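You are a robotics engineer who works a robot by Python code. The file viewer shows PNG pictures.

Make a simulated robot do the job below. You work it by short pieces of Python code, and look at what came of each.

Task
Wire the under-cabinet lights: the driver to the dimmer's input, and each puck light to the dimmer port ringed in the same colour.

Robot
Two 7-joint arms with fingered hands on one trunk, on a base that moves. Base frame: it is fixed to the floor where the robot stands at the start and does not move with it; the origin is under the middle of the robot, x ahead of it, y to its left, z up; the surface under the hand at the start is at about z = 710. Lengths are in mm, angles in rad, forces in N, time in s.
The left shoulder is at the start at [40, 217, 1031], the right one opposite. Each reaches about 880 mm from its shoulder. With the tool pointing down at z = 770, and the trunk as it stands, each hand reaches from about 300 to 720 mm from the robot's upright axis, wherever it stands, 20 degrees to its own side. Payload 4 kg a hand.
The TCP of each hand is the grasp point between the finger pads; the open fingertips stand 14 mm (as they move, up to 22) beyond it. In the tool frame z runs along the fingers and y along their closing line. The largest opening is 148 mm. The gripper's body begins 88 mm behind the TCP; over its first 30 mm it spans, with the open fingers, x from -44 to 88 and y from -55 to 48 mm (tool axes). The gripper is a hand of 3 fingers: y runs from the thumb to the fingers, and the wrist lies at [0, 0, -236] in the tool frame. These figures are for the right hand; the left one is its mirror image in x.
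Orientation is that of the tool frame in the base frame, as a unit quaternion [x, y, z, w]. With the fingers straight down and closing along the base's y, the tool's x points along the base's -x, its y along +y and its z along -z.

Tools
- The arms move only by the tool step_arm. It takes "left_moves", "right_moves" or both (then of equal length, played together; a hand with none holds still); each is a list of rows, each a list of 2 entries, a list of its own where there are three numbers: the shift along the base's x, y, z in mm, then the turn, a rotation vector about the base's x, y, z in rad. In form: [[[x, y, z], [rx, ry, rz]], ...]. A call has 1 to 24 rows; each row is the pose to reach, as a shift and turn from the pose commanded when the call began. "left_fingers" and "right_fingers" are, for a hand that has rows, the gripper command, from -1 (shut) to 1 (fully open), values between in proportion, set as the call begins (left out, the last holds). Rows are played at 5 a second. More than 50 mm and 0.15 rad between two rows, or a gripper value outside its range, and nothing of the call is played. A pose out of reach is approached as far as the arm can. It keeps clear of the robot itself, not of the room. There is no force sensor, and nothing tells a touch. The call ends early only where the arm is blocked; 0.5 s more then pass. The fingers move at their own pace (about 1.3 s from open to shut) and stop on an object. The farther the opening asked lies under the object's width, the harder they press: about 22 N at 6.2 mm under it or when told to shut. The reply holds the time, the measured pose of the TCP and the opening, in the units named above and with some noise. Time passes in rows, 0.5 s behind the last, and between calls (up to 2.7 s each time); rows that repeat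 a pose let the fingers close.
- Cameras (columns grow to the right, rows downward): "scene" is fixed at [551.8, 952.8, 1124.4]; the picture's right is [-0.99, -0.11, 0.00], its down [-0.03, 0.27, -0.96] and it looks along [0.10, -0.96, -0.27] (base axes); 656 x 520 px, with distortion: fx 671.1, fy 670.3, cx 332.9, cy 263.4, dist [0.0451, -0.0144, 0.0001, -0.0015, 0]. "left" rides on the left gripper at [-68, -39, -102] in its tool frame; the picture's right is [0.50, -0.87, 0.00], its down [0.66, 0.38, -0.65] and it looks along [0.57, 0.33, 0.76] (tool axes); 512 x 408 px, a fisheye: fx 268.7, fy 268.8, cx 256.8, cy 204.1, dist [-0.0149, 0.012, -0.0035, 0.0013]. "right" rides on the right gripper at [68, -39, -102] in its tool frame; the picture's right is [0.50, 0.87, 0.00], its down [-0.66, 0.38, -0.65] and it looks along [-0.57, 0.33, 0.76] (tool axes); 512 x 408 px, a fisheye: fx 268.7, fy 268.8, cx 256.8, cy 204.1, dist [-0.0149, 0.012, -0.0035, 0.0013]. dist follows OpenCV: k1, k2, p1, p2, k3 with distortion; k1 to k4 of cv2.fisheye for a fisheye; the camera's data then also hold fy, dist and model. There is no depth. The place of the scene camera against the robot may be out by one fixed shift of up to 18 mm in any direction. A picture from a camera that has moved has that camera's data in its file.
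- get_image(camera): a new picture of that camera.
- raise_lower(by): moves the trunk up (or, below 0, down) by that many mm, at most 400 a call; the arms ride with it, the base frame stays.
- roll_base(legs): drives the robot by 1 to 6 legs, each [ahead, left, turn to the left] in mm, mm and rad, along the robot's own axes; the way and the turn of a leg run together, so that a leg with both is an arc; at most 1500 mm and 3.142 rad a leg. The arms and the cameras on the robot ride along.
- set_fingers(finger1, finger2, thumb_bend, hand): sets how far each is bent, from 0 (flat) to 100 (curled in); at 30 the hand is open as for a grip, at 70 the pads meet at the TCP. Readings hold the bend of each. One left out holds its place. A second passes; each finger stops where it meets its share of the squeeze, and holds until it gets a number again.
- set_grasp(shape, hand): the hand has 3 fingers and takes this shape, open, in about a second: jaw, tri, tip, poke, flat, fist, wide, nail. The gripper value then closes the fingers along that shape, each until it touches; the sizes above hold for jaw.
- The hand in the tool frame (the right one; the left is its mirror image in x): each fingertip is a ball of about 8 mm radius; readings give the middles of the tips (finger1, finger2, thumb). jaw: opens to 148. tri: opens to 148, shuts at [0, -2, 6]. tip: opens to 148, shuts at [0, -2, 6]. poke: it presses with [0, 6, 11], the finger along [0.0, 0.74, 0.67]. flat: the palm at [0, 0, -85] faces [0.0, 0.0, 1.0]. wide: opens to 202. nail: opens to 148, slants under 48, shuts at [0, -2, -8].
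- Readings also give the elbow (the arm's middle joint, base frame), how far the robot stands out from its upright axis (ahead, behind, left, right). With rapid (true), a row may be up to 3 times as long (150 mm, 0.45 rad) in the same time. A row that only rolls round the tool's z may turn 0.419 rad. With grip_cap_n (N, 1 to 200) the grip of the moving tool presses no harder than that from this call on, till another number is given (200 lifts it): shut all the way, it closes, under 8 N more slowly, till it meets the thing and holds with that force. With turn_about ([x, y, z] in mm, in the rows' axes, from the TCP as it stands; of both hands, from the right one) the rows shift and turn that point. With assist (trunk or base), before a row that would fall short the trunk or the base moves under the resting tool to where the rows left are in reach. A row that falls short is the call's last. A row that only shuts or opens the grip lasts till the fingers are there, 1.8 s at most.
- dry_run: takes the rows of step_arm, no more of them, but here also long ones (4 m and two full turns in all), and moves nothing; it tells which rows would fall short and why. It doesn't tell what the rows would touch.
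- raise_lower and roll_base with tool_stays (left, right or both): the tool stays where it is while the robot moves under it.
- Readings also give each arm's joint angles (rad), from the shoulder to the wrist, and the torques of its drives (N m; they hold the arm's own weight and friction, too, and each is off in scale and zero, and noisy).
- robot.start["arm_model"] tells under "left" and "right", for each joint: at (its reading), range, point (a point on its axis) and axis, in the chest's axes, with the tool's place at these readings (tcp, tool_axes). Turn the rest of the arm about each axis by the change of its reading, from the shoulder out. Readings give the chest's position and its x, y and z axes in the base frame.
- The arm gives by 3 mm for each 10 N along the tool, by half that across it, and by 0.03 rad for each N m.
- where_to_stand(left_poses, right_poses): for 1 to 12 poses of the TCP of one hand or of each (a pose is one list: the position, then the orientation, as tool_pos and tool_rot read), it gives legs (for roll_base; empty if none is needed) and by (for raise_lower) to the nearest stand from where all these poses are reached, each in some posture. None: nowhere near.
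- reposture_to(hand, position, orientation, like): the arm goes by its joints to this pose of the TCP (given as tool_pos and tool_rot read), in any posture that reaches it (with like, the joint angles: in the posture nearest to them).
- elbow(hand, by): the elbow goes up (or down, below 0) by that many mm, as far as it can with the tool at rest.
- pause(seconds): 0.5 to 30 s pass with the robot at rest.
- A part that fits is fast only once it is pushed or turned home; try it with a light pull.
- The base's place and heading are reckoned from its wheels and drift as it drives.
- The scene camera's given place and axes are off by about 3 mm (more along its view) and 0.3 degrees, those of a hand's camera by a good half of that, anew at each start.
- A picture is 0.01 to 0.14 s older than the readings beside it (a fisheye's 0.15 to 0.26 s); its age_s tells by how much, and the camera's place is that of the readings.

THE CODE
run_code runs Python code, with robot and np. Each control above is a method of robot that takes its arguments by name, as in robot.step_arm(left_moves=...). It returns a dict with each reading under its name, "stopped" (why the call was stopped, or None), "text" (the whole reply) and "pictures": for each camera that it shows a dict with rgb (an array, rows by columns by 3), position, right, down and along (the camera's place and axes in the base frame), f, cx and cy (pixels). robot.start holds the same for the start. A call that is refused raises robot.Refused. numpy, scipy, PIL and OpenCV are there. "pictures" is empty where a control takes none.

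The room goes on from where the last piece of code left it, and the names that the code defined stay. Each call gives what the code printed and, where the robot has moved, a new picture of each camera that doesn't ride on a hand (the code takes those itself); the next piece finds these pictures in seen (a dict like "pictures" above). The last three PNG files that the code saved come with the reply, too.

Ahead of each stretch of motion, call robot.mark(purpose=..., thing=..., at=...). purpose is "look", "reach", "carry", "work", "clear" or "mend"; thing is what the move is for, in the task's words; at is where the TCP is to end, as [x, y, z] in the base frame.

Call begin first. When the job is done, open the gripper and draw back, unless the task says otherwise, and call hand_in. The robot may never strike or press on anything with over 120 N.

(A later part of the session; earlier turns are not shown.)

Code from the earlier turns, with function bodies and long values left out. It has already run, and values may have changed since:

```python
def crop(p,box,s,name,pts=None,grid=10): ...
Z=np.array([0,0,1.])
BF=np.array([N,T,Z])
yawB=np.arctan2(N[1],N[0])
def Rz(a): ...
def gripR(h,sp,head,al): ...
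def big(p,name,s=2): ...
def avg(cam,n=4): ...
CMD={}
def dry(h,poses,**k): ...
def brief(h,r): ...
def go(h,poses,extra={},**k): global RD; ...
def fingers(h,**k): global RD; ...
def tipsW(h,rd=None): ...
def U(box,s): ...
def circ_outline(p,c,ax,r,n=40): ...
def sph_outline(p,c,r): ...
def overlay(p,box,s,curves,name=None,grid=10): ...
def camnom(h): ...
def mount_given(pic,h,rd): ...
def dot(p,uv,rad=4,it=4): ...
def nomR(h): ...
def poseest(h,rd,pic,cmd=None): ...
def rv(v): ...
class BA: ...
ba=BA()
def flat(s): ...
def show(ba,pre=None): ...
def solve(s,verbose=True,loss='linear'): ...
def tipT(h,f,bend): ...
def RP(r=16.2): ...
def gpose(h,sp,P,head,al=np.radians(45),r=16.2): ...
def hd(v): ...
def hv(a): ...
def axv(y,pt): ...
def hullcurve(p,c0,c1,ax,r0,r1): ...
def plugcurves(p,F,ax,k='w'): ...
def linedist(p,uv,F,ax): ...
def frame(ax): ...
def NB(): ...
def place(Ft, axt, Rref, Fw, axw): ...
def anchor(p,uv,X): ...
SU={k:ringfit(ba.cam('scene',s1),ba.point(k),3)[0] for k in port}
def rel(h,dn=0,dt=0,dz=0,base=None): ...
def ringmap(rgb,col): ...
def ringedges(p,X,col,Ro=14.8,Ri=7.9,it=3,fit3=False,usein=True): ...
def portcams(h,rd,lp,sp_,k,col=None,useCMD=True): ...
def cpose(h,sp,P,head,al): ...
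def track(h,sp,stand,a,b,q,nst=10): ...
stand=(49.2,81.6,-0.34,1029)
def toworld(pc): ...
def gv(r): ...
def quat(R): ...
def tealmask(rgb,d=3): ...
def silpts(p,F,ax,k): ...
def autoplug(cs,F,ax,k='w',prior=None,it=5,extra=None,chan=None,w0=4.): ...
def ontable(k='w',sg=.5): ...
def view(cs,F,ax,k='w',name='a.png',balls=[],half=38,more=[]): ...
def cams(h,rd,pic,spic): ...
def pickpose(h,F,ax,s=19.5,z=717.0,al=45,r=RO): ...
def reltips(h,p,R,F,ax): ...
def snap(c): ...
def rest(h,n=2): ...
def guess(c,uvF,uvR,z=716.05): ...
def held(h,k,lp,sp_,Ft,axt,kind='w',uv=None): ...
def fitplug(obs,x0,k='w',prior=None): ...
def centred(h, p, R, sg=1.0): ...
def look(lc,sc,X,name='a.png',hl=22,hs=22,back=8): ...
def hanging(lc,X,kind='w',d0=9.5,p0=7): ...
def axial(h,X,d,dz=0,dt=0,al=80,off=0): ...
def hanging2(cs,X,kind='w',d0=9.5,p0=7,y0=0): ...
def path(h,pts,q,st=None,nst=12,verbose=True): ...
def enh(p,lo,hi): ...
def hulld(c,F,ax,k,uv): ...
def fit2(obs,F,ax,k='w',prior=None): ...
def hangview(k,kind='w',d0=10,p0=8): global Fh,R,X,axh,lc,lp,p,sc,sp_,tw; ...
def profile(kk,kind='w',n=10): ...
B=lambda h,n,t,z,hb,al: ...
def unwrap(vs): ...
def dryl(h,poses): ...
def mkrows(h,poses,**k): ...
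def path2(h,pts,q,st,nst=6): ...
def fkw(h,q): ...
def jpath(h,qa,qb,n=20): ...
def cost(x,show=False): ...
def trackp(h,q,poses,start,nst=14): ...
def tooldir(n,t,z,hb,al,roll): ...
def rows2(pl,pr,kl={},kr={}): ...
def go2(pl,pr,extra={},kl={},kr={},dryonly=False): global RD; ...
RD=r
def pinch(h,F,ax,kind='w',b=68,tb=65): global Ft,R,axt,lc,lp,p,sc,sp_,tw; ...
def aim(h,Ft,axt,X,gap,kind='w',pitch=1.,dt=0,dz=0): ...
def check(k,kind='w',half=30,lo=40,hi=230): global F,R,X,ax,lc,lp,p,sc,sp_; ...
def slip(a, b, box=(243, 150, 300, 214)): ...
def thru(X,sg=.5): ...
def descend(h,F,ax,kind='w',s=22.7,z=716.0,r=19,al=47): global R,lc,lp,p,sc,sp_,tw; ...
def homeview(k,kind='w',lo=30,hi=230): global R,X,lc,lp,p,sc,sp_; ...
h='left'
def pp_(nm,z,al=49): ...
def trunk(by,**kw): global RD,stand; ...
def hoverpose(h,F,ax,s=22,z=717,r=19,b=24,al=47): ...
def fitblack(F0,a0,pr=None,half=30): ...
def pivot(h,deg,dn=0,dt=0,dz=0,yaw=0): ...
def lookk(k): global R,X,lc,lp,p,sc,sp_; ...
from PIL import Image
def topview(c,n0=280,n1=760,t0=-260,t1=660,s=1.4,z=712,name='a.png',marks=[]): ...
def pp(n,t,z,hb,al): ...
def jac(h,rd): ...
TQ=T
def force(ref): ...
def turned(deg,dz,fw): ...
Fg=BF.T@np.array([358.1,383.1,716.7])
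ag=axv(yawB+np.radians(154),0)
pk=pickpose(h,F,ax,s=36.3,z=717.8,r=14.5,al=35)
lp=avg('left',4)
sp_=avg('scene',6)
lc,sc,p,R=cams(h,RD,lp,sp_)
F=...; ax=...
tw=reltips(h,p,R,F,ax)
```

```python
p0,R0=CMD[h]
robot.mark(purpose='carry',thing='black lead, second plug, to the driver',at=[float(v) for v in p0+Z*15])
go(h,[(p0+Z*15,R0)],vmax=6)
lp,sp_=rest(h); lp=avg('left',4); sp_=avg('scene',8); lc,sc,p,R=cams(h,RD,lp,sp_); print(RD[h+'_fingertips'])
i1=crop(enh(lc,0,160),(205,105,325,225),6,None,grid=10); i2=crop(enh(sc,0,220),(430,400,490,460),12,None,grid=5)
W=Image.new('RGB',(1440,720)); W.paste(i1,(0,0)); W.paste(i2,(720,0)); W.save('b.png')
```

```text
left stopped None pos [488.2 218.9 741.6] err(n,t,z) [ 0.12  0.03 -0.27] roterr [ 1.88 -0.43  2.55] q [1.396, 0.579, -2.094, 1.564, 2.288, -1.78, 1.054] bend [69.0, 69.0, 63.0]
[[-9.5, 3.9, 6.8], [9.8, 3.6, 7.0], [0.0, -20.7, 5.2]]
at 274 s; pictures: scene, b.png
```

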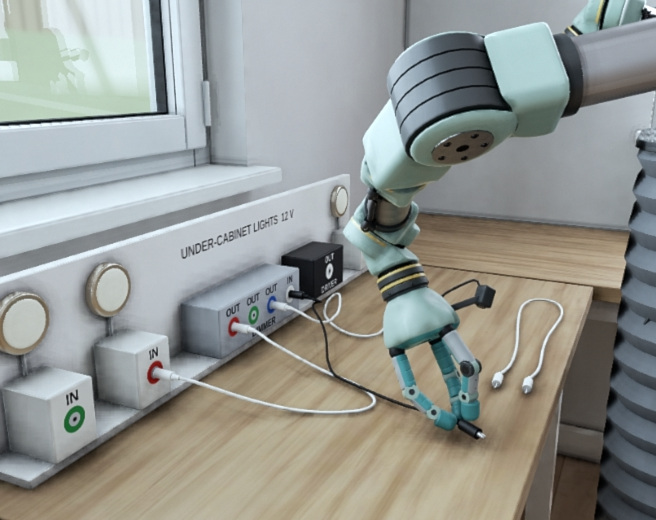

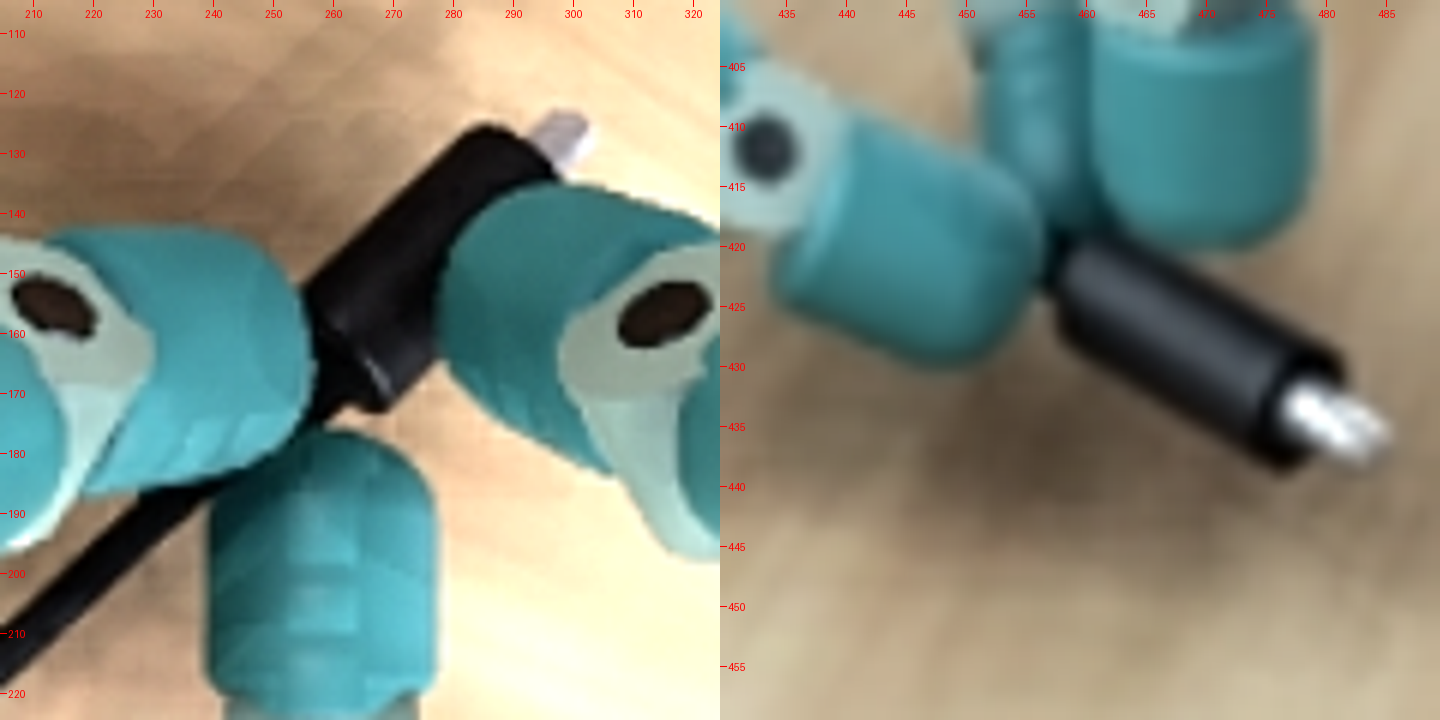

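```python
Fg=F+Z*13.5
F,ax=autoplug([lc,sc],Fg,ax,k='k',prior=lambda x:np.r_[(x[:3]-Fg)/2])
tw=reltips(h,p,R,F,ax); view([enh(lc,0,200),enh(sc,0,200)],F,ax,k='k',half=35,balls=tw)
Ft=R.T@(F-p); axt=R.T@ax; print(Ft,axt)
k='Drv'; X=ba.point(k); print(BF@X, stand, SU.get(k))
q=np.array(RD[h+'_joint angles'])
q1,ms=path2(h,[(388,366,735,154,35),(410,345,790,135,35),(490,200,850,70,35),(560,40,860,10,37),(590,-25,860,0,38)],q,stand); print(q1.round(2),ms)
for dz in (0,-40,-70,-100,-130):
    st=(stand[0],stand[1],stand[2],stand[3]+dz)
    qq,m1=path2(h,[(590,-25,860+dz,0,38),(640,-30,775,0,38),(700,-30,762,0,38),(722,-26,762,0,40),(722,-26,762,0,50)],q1,st); print(dz,qq.round(2),m1)
```

```text
F [355.97 384.72 727.76] yawB 153.9 pitch -5.5 sd [0.22 0.25 0.32] [1.1  1.33] n [16, 20] rms 0.78
tips rel [[-35.8, 10.0, 2.2], [-35.5, -9.3, 2.3], [-18.2, 0.5, 19.4]]
box (217, 82, 341, 206) 6
box (441, 400, 499, 458) 12
[  0.38 -21.86  31.78] [-0.   -0.76  0.65]
[745.12 -30.2  761.93] (49.2, 81.6, -0.34, 1169) [329.02 270.6 ]
[ 1.25 -0.08 -1.53  1.45  1.19 -1.89 -1.02] [np.float64(0.51), np.float64(0.52), np.float64(0.45), np.float64(0.33)]
0 [ 1.12 -0.32 -1.67  0.53  0.65 -1.01 -1.45] [np.float64(0.24), np.float64(0.06), -1, -1]
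-40 [ 1.2  -0.25 -1.67  0.74  0.74 -1.17 -1.39] [np.float64(0.26), np.float64(0.13), np.float64(0.07), np.float64(0.09)]
-70 [ 1.24 -0.22 -1.64  0.84  0.8  -1.26 -1.37] [np.float64(0.27), np.float64(0.16), np.float64(0.12), np.float64(0.13)]
-100 [ 1.29 -0.19 -1.61  0.91  0.85 -1.34 -1.36] [np.float64(0.28), np.float64(0.18), np.float64(0.15), np.float64(0.16)]
-130 [ 1.34 -0.18 -1.58  0.97  0.91 -1.41 -1.36] [np.float64(0.28), np.float64(0.19), np.float64(0.17), np.float64(0.18)]
at 274 s; pictures: a.png
```

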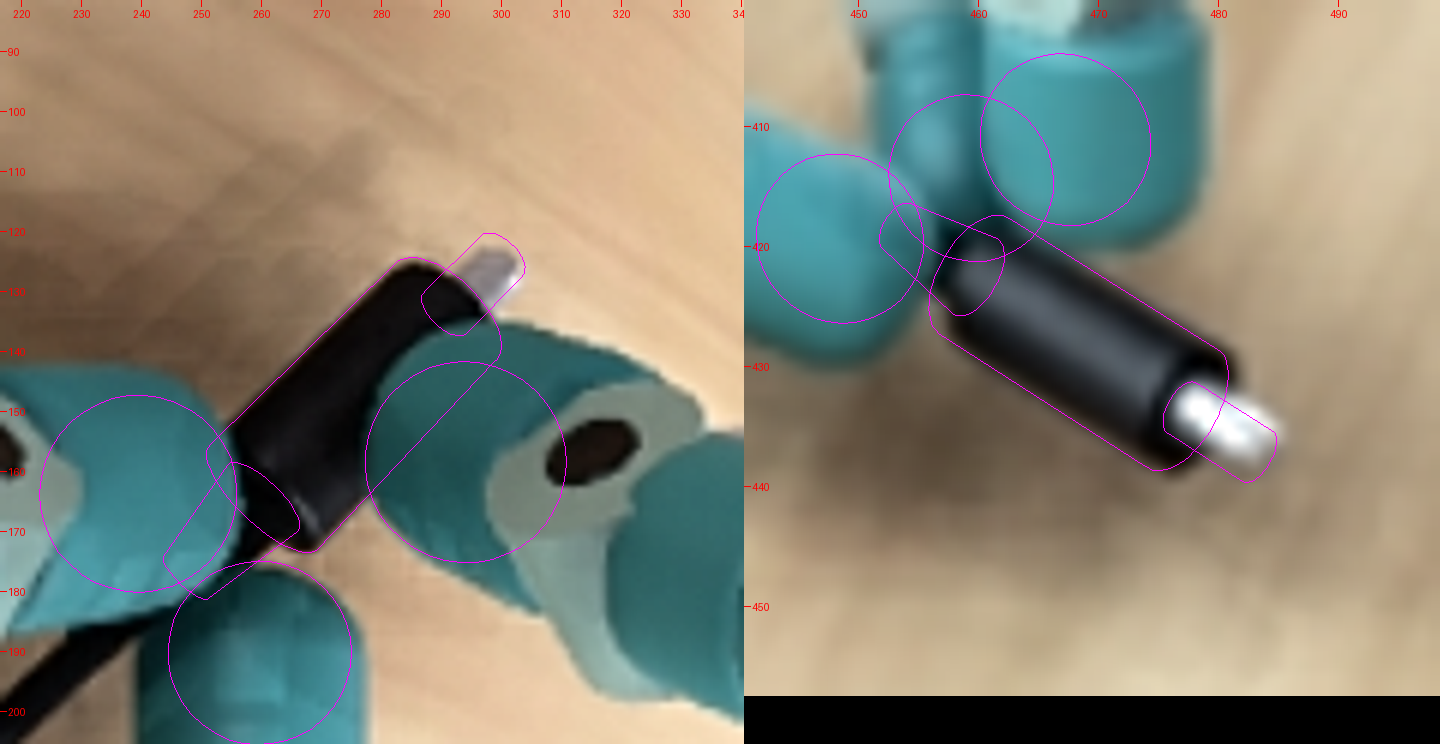

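```python
fingers(h,finger1=72.5,finger2=72.5,thumb_bend=63.5)
lp,sp_=rest(h); lp=avg('left',4); sp_=avg('scene',8); lc,sc,p,R=cams(h,RD,lp,sp_)
Fg=F.copy()
try: F,ax=autoplug([lc,sc],Fg,ax,k='k',prior=lambda x:np.r_[(x[:3]-Fg)/2])
except Exception as e: print(e)
tw=reltips(h,p,R,F,ax); view([enh(lc,0,200),enh(sc,0,200)],F,ax,k='k',half=35,balls=tw)
Ft=R.T@(F-p); axt=R.T@ax; print(Ft,axt)
```

```text
[69.0, 69.0, 63.0] [[-8.1, 3.3, 6.4], [8.0, 4.0, 6.1], [0.0, -20.7, 5.2]] None
F [355.85 384.13 729.7 ] yawB 155.4 pitch -2.9 sd [0.23 0.31 0.39] [1.18 1.5 ] n [16, 18] rms 1.04
tips rel [[-35.0, 8.9, 2.7], [-36.2, -7.2, 2.5], [-17.0, 0.3, 18.3]]
box (218, 83, 342, 207) 6
box (441, 398, 499, 456) 12
[ -0.21 -22.84  30.11] [-0.03 -0.79  0.61]
at 275 s; pictures: scene, a.png
```

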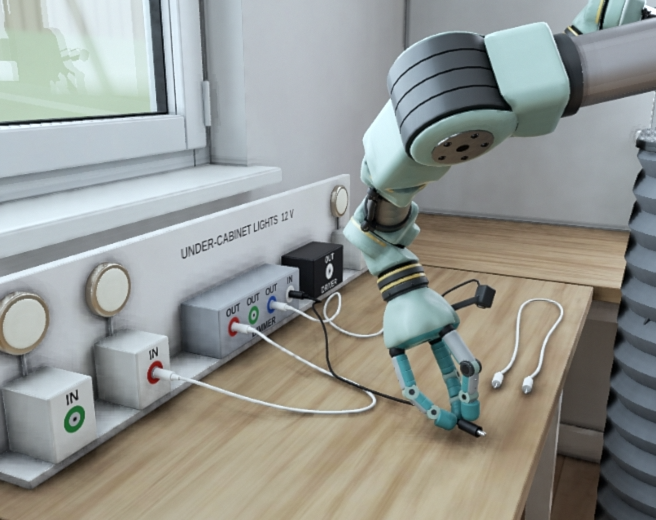

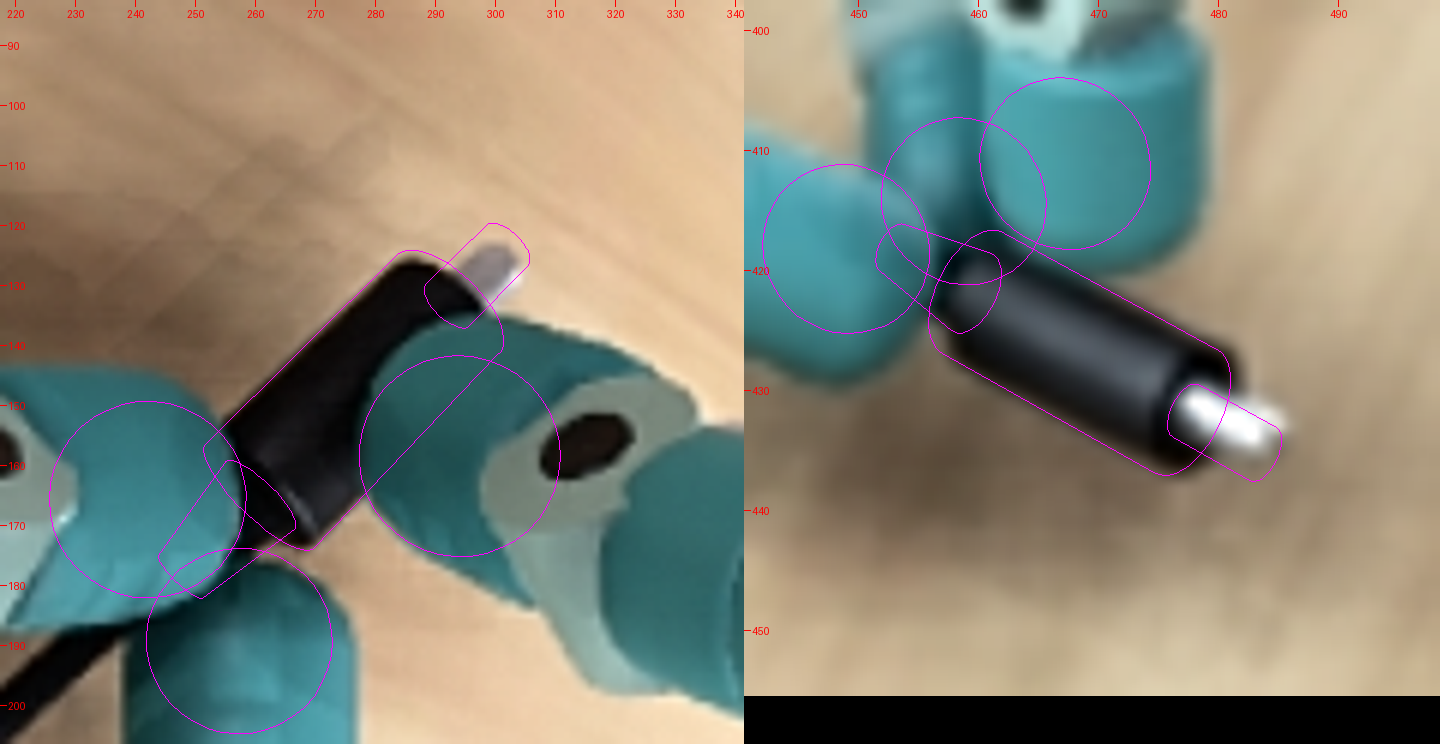

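```python
p0,R0=CMD[h]
Rref=gripR(h,'thumb',hd(NB()),np.radians(38))
def aimR(gap,dt=0,dz=0,pitch=1.5):
    a=axv(hd(NB()),np.radians(pitch)); tip=X-NB()*gap+Z*dz+np.cross(Z,NB())*dt
    return place(Ft,axt,Rref,tip-a*9,a)
pm=aimR(125,dt=12,dz=10+90)
poses=[B(h,398,356,765,146,35),B(h,430,310,800,122,35),B(h,490,190,835,68,36),(pm[0],pm[1])]
dryl(h,poses); print(len(mkrows(h,poses,vmax=[14,30,38,38],wmax=.14)))
pe=aimR(11)
robot.mark(purpose='carry',thing='black lead, second plug, to the driver',at=[float(v) for v in pe[0]])
go(h,poses,vmax=[14,30,38,38],wmax=.14)
trunk(-90)
lp=robot.get_image(camera='left')['pictures']['left']; big(lp,'a.png'); print(RD[h+'_fingertips'])
dryl(h,[aimR(40,dz=5),pe,aimR(-24,dt=5)])
```

```text
every row is in reach
25
Traceback (most recent call last):
  File "code225", line 12, in <module>
    go(h,poses,vmax=[14,30,38,38],wmax=.14)
    ~~^^^^^^^^^^^^^^^^^^^^^^^^^^^^^^^^^^^^^
  File "code11", line 33, in go
    rows=mkrows(h,poses,**k); assert len(rows)<=24,len(rows)
                                     ^^^^^^^^^^^^^
AssertionError: 25
at 275 s; pictures: scene
```

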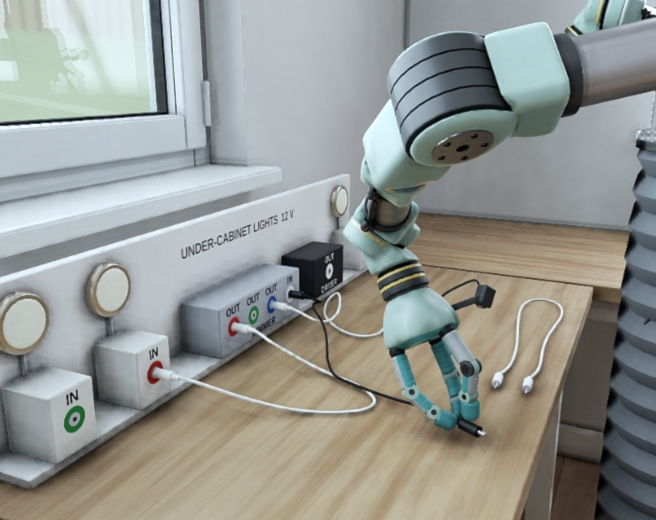

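```python
pm=(pm[0],Rz(np.radians(8))@pm[1])
poses=[B(h,398,356,765,144,35),B(h,430,310,800,120,35),B(h,490,190,835,68,36),pm]
print(len(mkrows(h,poses,vmax=[16,32,40,40],wmax=.14)))
go(h,poses,vmax=[16,32,40,40],wmax=.14)
trunk(-90)
lp=robot.get_image(camera='left')['pictures']['left']; big(lp,'a.png'); print(RD[h+'_fingertips'])
dryl(h,[aimR(40,dz=5),pe,aimR(-24,dt=5)]);
```

```text
23
left stopped None pos [ 536.4 -207.2  868.5] err(n,t,z) [ 0.41 -0.15 -1.97] roterr [1.61 1.61 1.77] q [1.314, -0.106, -1.641, 1.501, 1.304, -2.004, -0.74] bend [69.0, 69.0, 63.0]
None [55.8, 81.8, 1081.9] [-250.0, 256.0]
left stopped None pos [ 535.5 -207.2  781.2] err(n,t,z) [-0.44 -0.44  0.73] roterr [1.61 1.61 1.77] q [1.307, -0.106, -1.632, 1.501, 1.299, -2.011, -0.744] bend [69.0, 69.0, 63.0]
right stopped None pos [ 363.6 -392.4  960.3] err(n,t,z) [0.4  0.05 0.3 ] roterr [-2.31  1.18  2.48] q [1.731, 1.384, -1.491, 2.424, 1.644, -1.621, -1.581] bend [62.0, 63.0, 62.0]
[[-7.1, 5.0, 6.2], [7.9, 5.6, 6.8], [0.0, -20.7, 5.2]]
every row is in reach
at 283 s; pictures: scene, a.png
```

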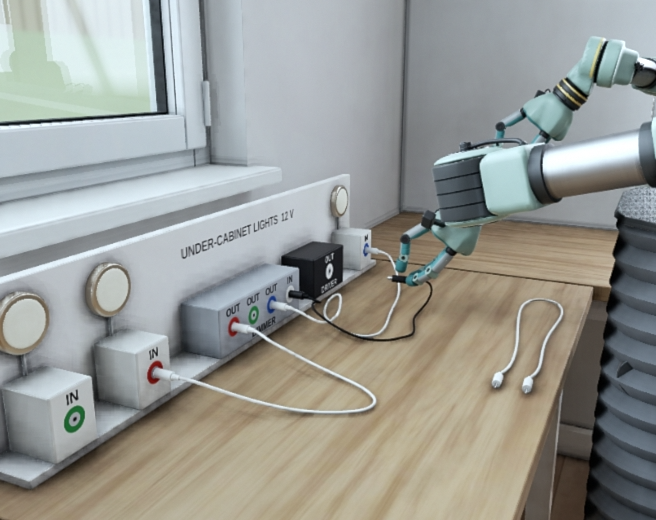

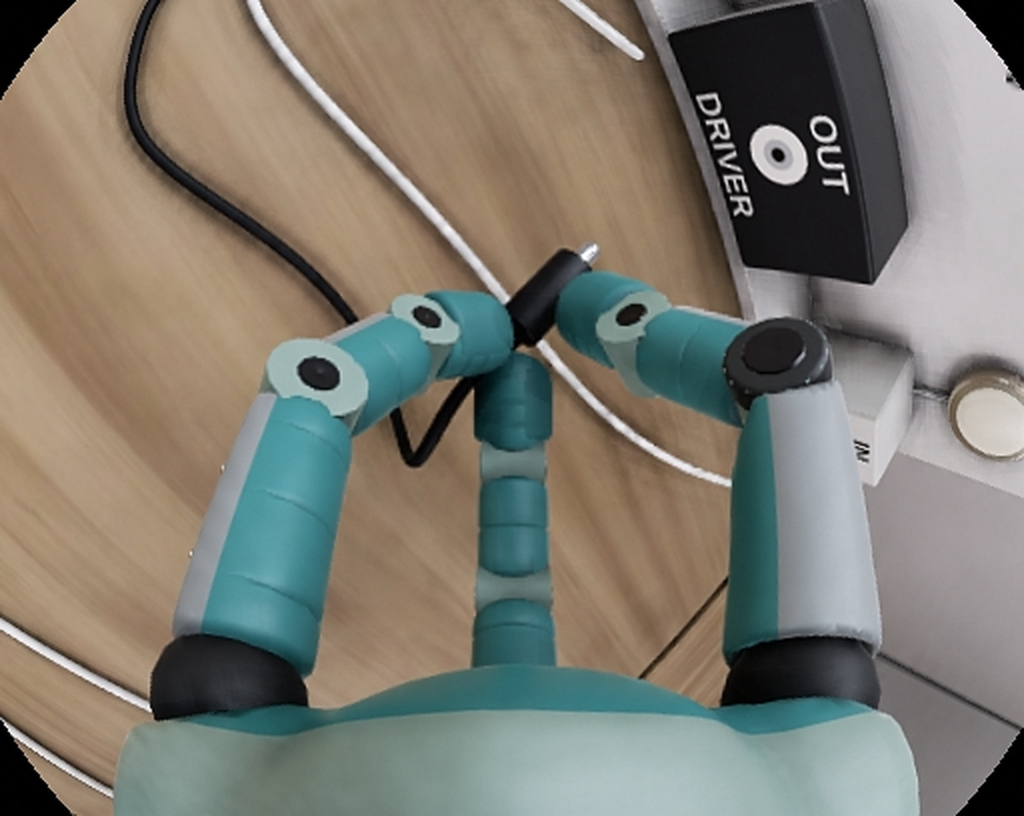

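```python
lp,sp_=rest(h); lp=avg('left',4); sp_=avg('scene',8); lc,sc,p,R=cams(h,RD,lp,sp_)
Fg=p+R@Ft; ag=R@axt
F,ax=autoplug([lc,sc],Fg,ag,k='k',prior=lambda x:np.r_[(x[:3]-Fg)/2.5,centred(h,p,R,.7)(x)[:1]])
tw=reltips(h,p,R,F,ax); view([enh(lc,0,200),enh(sc,0,200)],F,ax,k='k',half=35,balls=tw)
print(R.T@(F-p),R.T@ax)
```

```text
F [609.83 -12.4  769.73] yawB 9.1 pitch 0.1 sd [0.19 0.41 0.53] [1.32 1.98] n [17, 20] rms 0.47
tips rel [[-35.7, 7.5, 3.5], [-36.4, -7.5, 2.6], [-16.7, -0.5, 20.5]]
box (214, 82, 338, 206) 6
box (378, 259, 416, 297) 18
[ -1.21 -20.67  31.63] [-0.04 -0.77  0.63]
at 283 s; pictures: a.png
```

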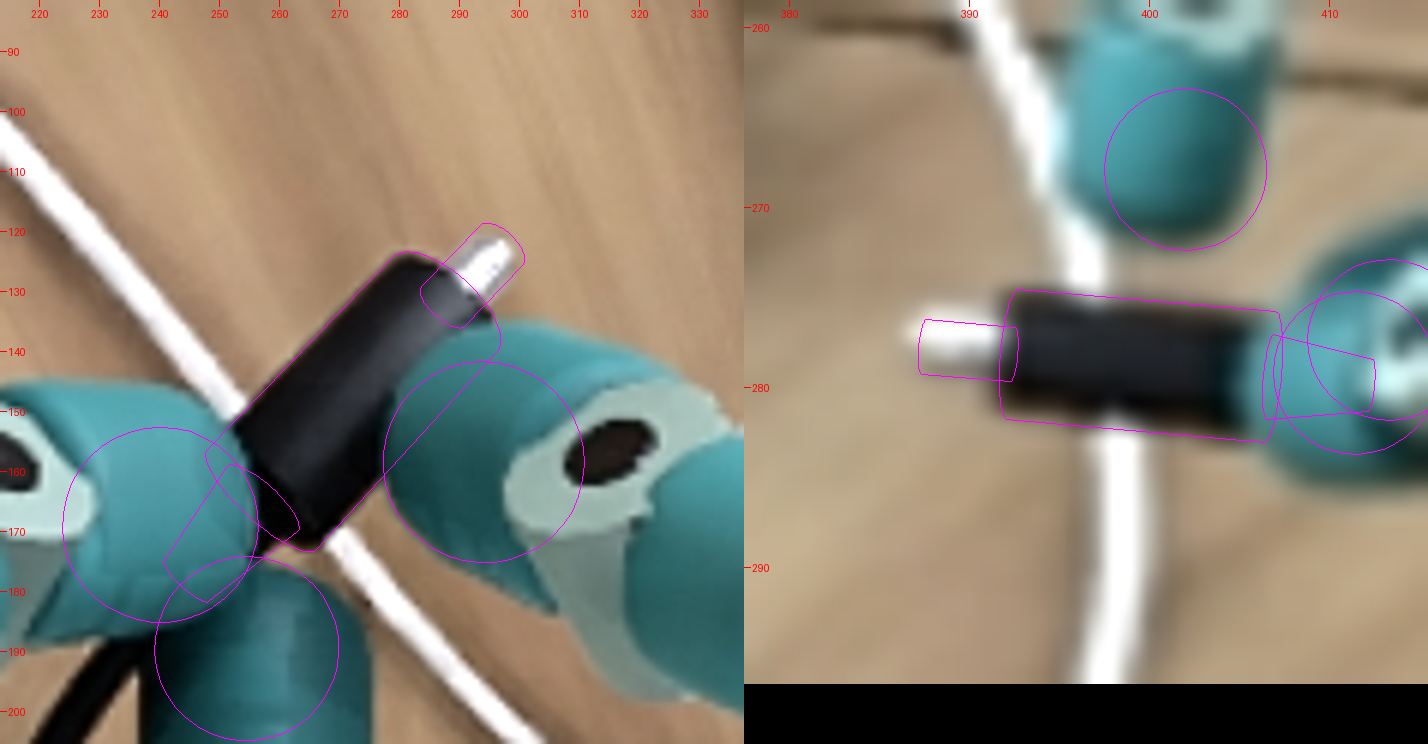

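```python
Ft=R.T@(F-p); axt=R.T@ax
pe=aimR(10,pitch=.5); pm=aimR(45,dz=3,dt=1,pitch=.5)
go(h,[pm,pe],vmax=[28,14])
check('Drv','k',lo=0,hi=160); print(RD[h+'_fingertips'],RD[h+'_joint torques'], BF@(p-CMD[h][0]))
```

```text
left stopped None pos [ 641.8 -257.8  774.3] err(n,t,z) [ 0.97 -0.88  1.35] roterr [2.33 5.71 2.51] q [1.319, -0.173, -1.581, 0.993, 1.093, -1.442, -1.429] bend [69.0, 69.0, 63.0]
ring [306.93 111.62] [14.45  7.9 ] 72 0.08
cam shift [-0.28  0.26 -0.37]
tip-port [-10.34  -0.09   0.27]
box (223, 91, 329, 197) 7
box (328, 257, 358, 287) 23
b boxes [269  90] 12 [316 253] 20
[[-7.1, 5.0, 6.2], [7.9, 5.6, 6.8], [0.0, -20.7, 5.2]] [13.86, -2.14, 7.37, 0.78, -1.02, 0.0, -0.06] [-0.31 -0.14  0.42]
at 284 s; pictures: scene, a.png, b.png
```

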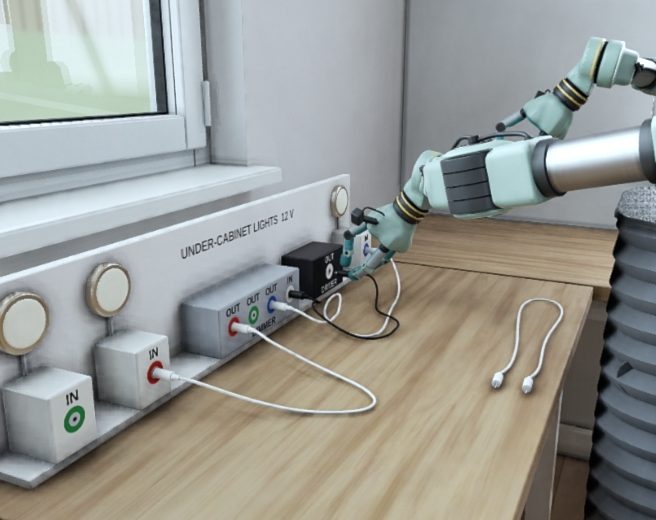

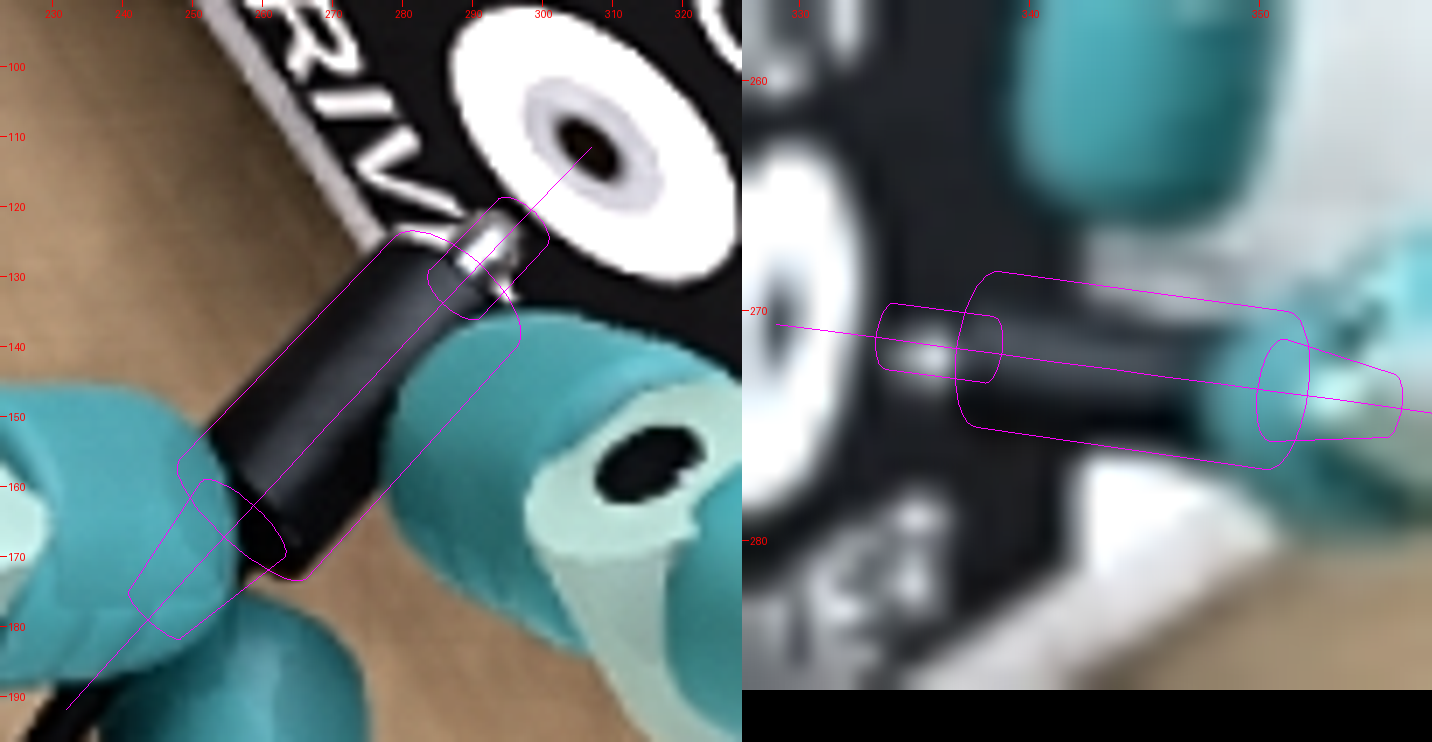

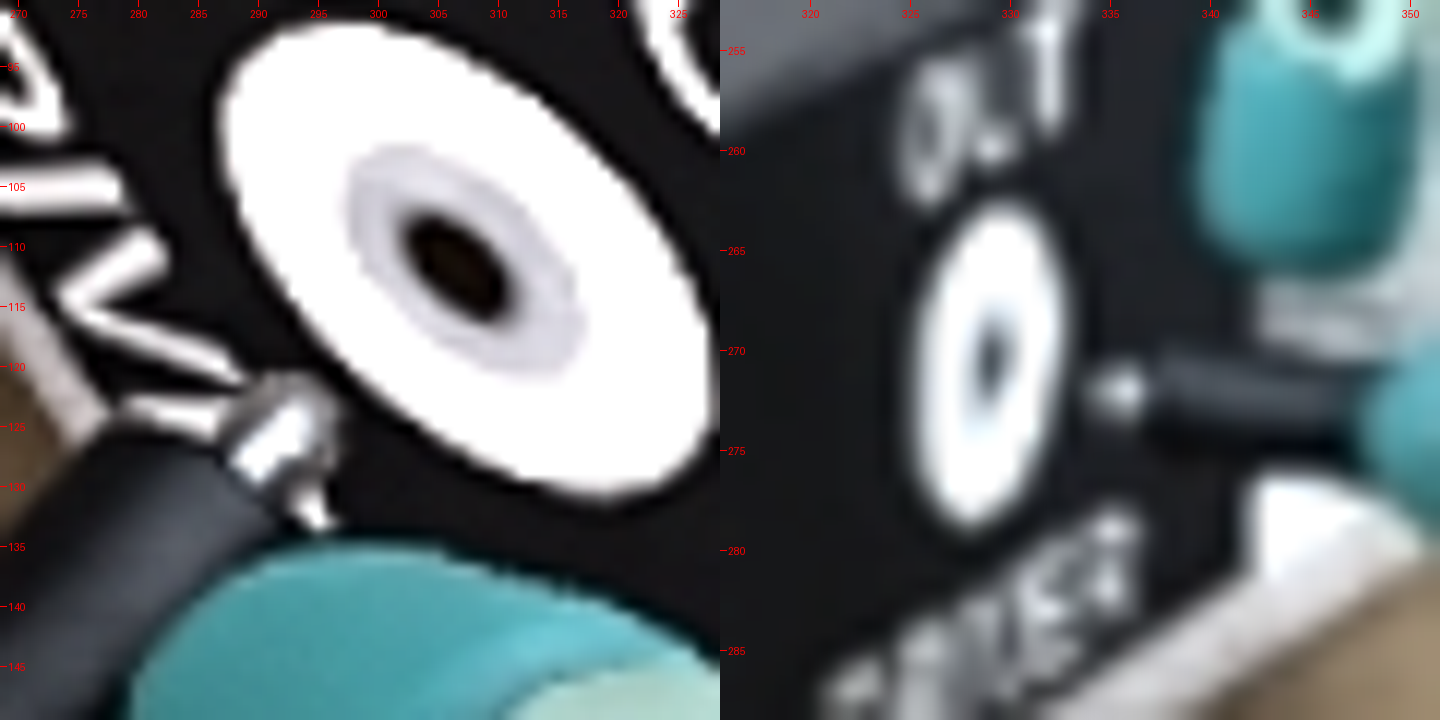

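```python
u1=U((269,90),12); u2=U((316,253),20); u3=U((223,91),7)
obs=[(lc,'sil',np.array(u1(*q)),.4) for q in [(3,540),(60,468),(100,428),(130,418),(200,436)]]+[(lc,'sil',np.array(u3(*q)),.4) for q in [(212,426),(280,350),(375,490),(310,567),(288,580)]]+[(lc,'axis',np.array(u1(293,415)),.5)]
obs+=[(sc,'sil',np.array(u2(q[0]-720,q[1])),.4) for q in [(1275,470),(1330,478),(1290,350),(1340,362)]]+[(sc,'axis',np.array(u2(1115-720,396)),.5)]
F1,a1=fit2(obs,F,ax,k='k',prior=lambda x:centred(h,p,R,.8)(x)[:1])
print('tip-port',BF@(F1+a1*9-X)); tw=reltips(h,p,R,F1,a1)
view([enh(lc,0,160),enh(sc,0,160)],F1,a1,k='k',half=26,more=[[X-NB()*s_ for s_ in range(0,70,5)]])
```

```text
F [725.69 -30.84 759.92] yawB -0.3 pitch -2.8 sd [0.22 0.35 0.56] [1.12 1.98] res [ 0.8 -0.4 -1.2  0.4 -0.  -0.5 -0.1 -0.9 -0.1 -1.1 -0.6 -0.5 -1.6 -1.3
 -0.4 -1.4  0.2]
tip-port [-10.44  -0.69  -2.44]
tips rel [[-35.9, 7.6, 3.8], [-36.5, -7.4, 2.9], [-17.8, -0.2, 21.8]]
box (229, 99, 319, 189) 8
box (330, 260, 356, 286) 27
at 284 s; pictures: a.png
```

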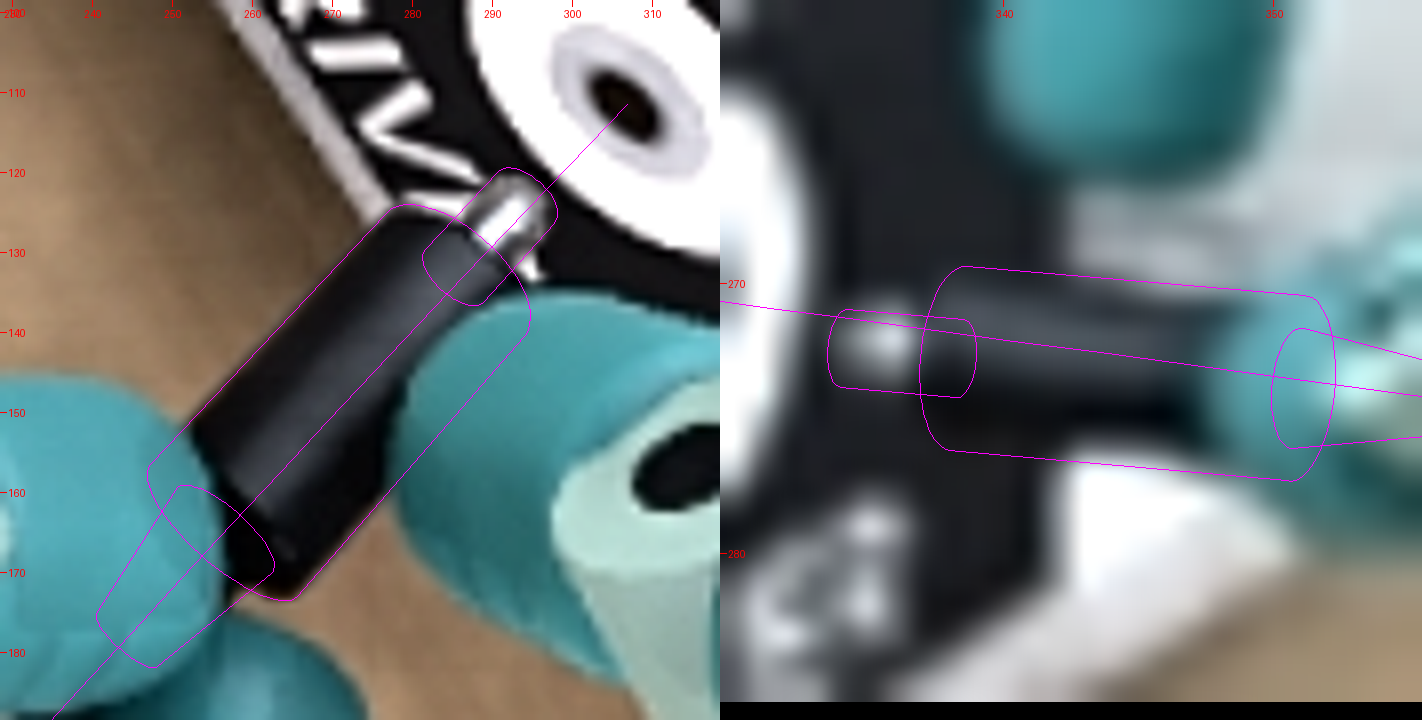

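```python
F,ax=F1,a1; Ft=R.T@(F-p); axt=R.T@ax; off=CMD[h][0]-p
TQ['free']=RD[h+'_joint torques']
pa=aim(h,Ft,axt,X,5,'k',pitch=.5,dz=.2); pb=aim(h,Ft,axt,X,-.8,'k',pitch=.5,dz=.2)
robot.mark(purpose='work',thing='black lead plug into the driver',at=[float(v) for v in pb[0]])
go(h,[(pa[0]+off,pa[1]),(pb[0]+off,pb[1])],vmax=6)
check('Drv','k',lo=0,hi=220); print(RD[h+'_fingertips'],RD[h+'_joint torques'], BF@(p-CMD[h][0]))
```

```text
left stopped None pos [ 649.9 -259.8  773.5] err(n,t,z) [-1.25 -0.41  0.48] roterr [3.32 3.21 0.36] q [1.312, -0.183, -1.602, 0.97, 1.023, -1.408, -1.405] bend [71.0, 71.0, 63.0]
ring [294.26 123.63] [14.59  7.9 ] 46 0.41
cam shift [ 0.17  0.36 -0.09]
tip-port [ 0.18  0.18 -0.01]
box (222, 92, 326, 196) 7
box (322, 256, 352, 286) 23
b boxes [256 102] 12 [316 253] 20
[[-6.8, -0.1, 5.1], [6.7, -1.1, 4.1], [0.0, -20.7, 5.2]] [14.2, -0.79, 7.66, -0.1, -1.66, -0.21, -0.02] [-0.9  -0.01  0.32]
at 286 s; pictures: scene, a.png, b.png
```

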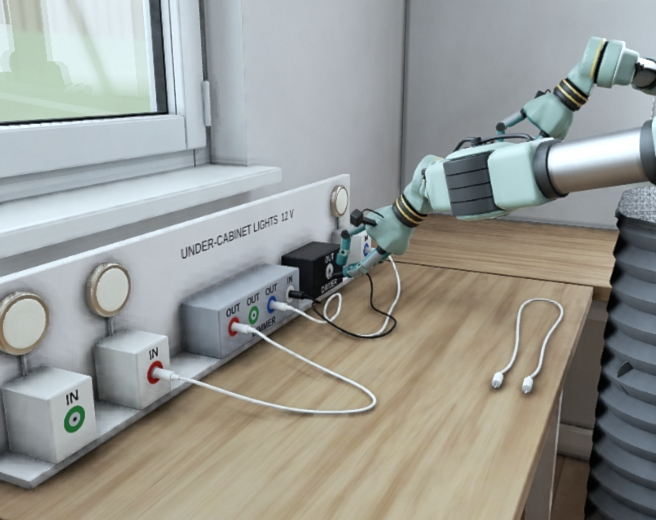

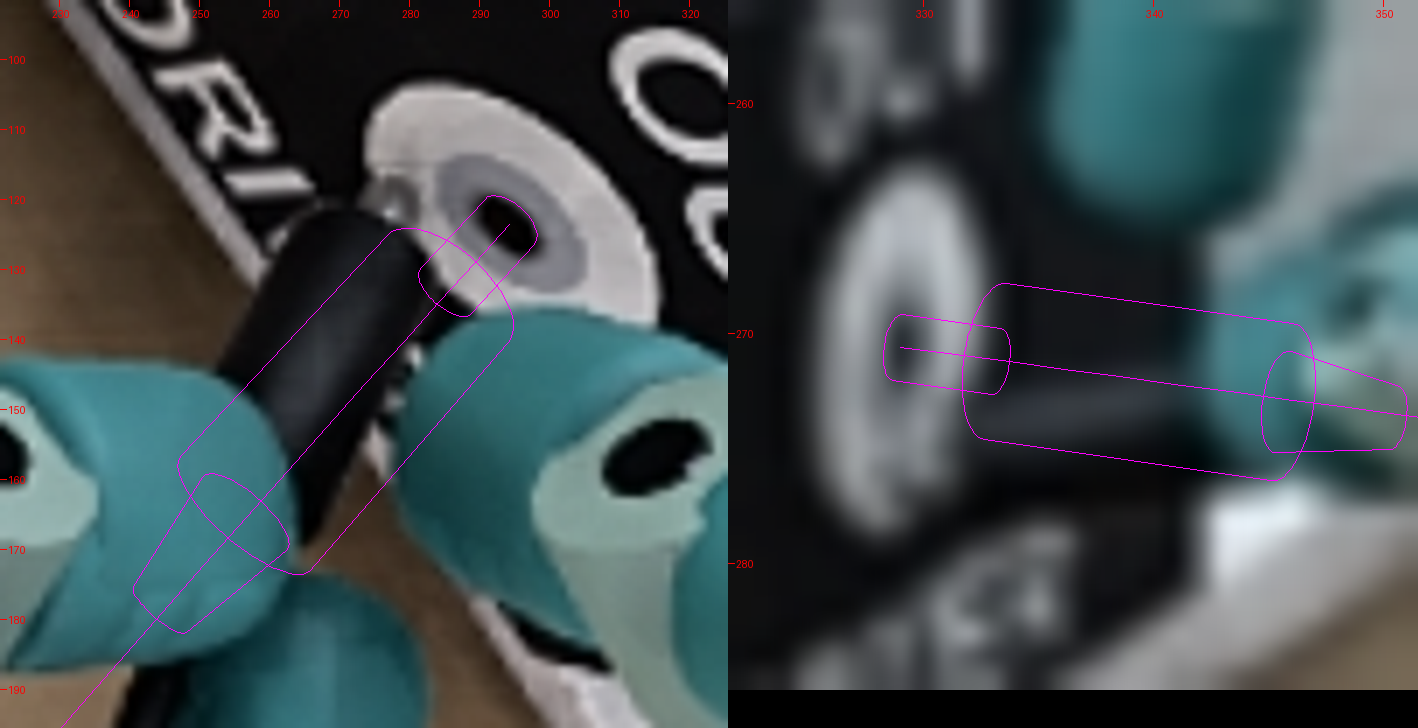

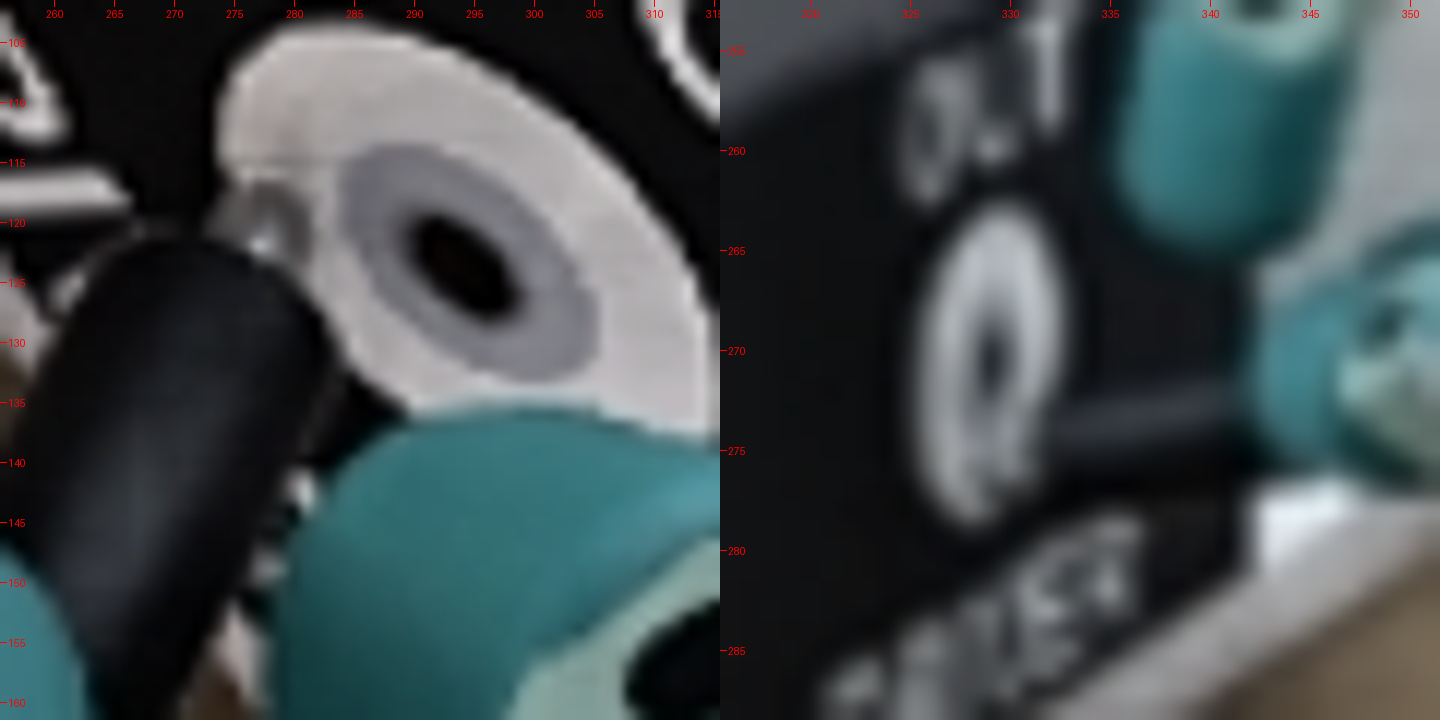

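```python
lp=avg('left',6); sp_=avg('scene',12); lc,sc,p,R,X=portcams(h,RD,lp,sp_,'Drv')
u1=U((256,102),12); u2=U((316,253),20); u3=U((222,92),7)
obs=[(lc,'sil',np.array(u1(*q)),.5) for q in [(115,262),(175,234),(260,262),(320,320),(290,470),(235,585),(180,710)]]+[(lc,'sil',np.array(u3(*q)),.5) for q in [(218,372),(250,310),(318,535)]]+[(lc,'tip',np.array(u1(275,215)),1.)]
obs+=[(sc,'tip',np.array(u2(985-720,462)),1.)]+[(sc,'sil',np.array(u2(1270-720,482)),.7)]
F1,a1=fit2(obs,X-NB()*9-Z*7,axv(hd(NB()),-.25),k='k',prior=lambda x:np.r_[centred(h,p,R,.8)(x)[:1],((x[:3]+axv(x[3],x[4])*8.5-X)@NB())/1.0])
print('tip-port',BF@(F1+a1*9-X)); tw=reltips(h,p,R,F1,a1)
view([enh(lc,0,160),enh(sc,0,120)],F1,a1,k='k',half=32,balls=tw)
i1=crop(enh(lc,0,150),(190,110,310,260),5,None,grid=10); i2=crop(enh(sc,0,200),(322,245,392,315),11,None,grid=5)
W=Image.new('RGB',(1370,770)); W.paste(i1,(0,0)); W.paste(i2,(600,0)); W.save('b.png'); print(force(TQ['free']))
```

```text
ring [294.25 123.63] [14.59  7.9 ] 46 0.41
cam shift [ 0.17  0.36 -0.09]
F [736.28 -27.7  753.  ] yawB 4.0 pitch -17.3 sd [0.42 0.72 1.04] [1.4  2.05] res [-0.   0.6 -0.3  1.3 -1.2  0.6 -0.1 -0.5 -1.1 -1.  -0.1 -1.1 -0.4 -0.1
 -1.1  0.4 -0.7]
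tip-port [ -0.27   3.09 -11.61]
tips rel [[-36.0, 7.0, 6.2], [-37.7, -6.4, 7.1], [-26.4, -1.4, 23.8]]
box (213, 87, 321, 195) 6
box (321, 259, 353, 291) 22
[ 3.5  0.1 -0.9]
at 286 s; pictures: a.png, b.png
```

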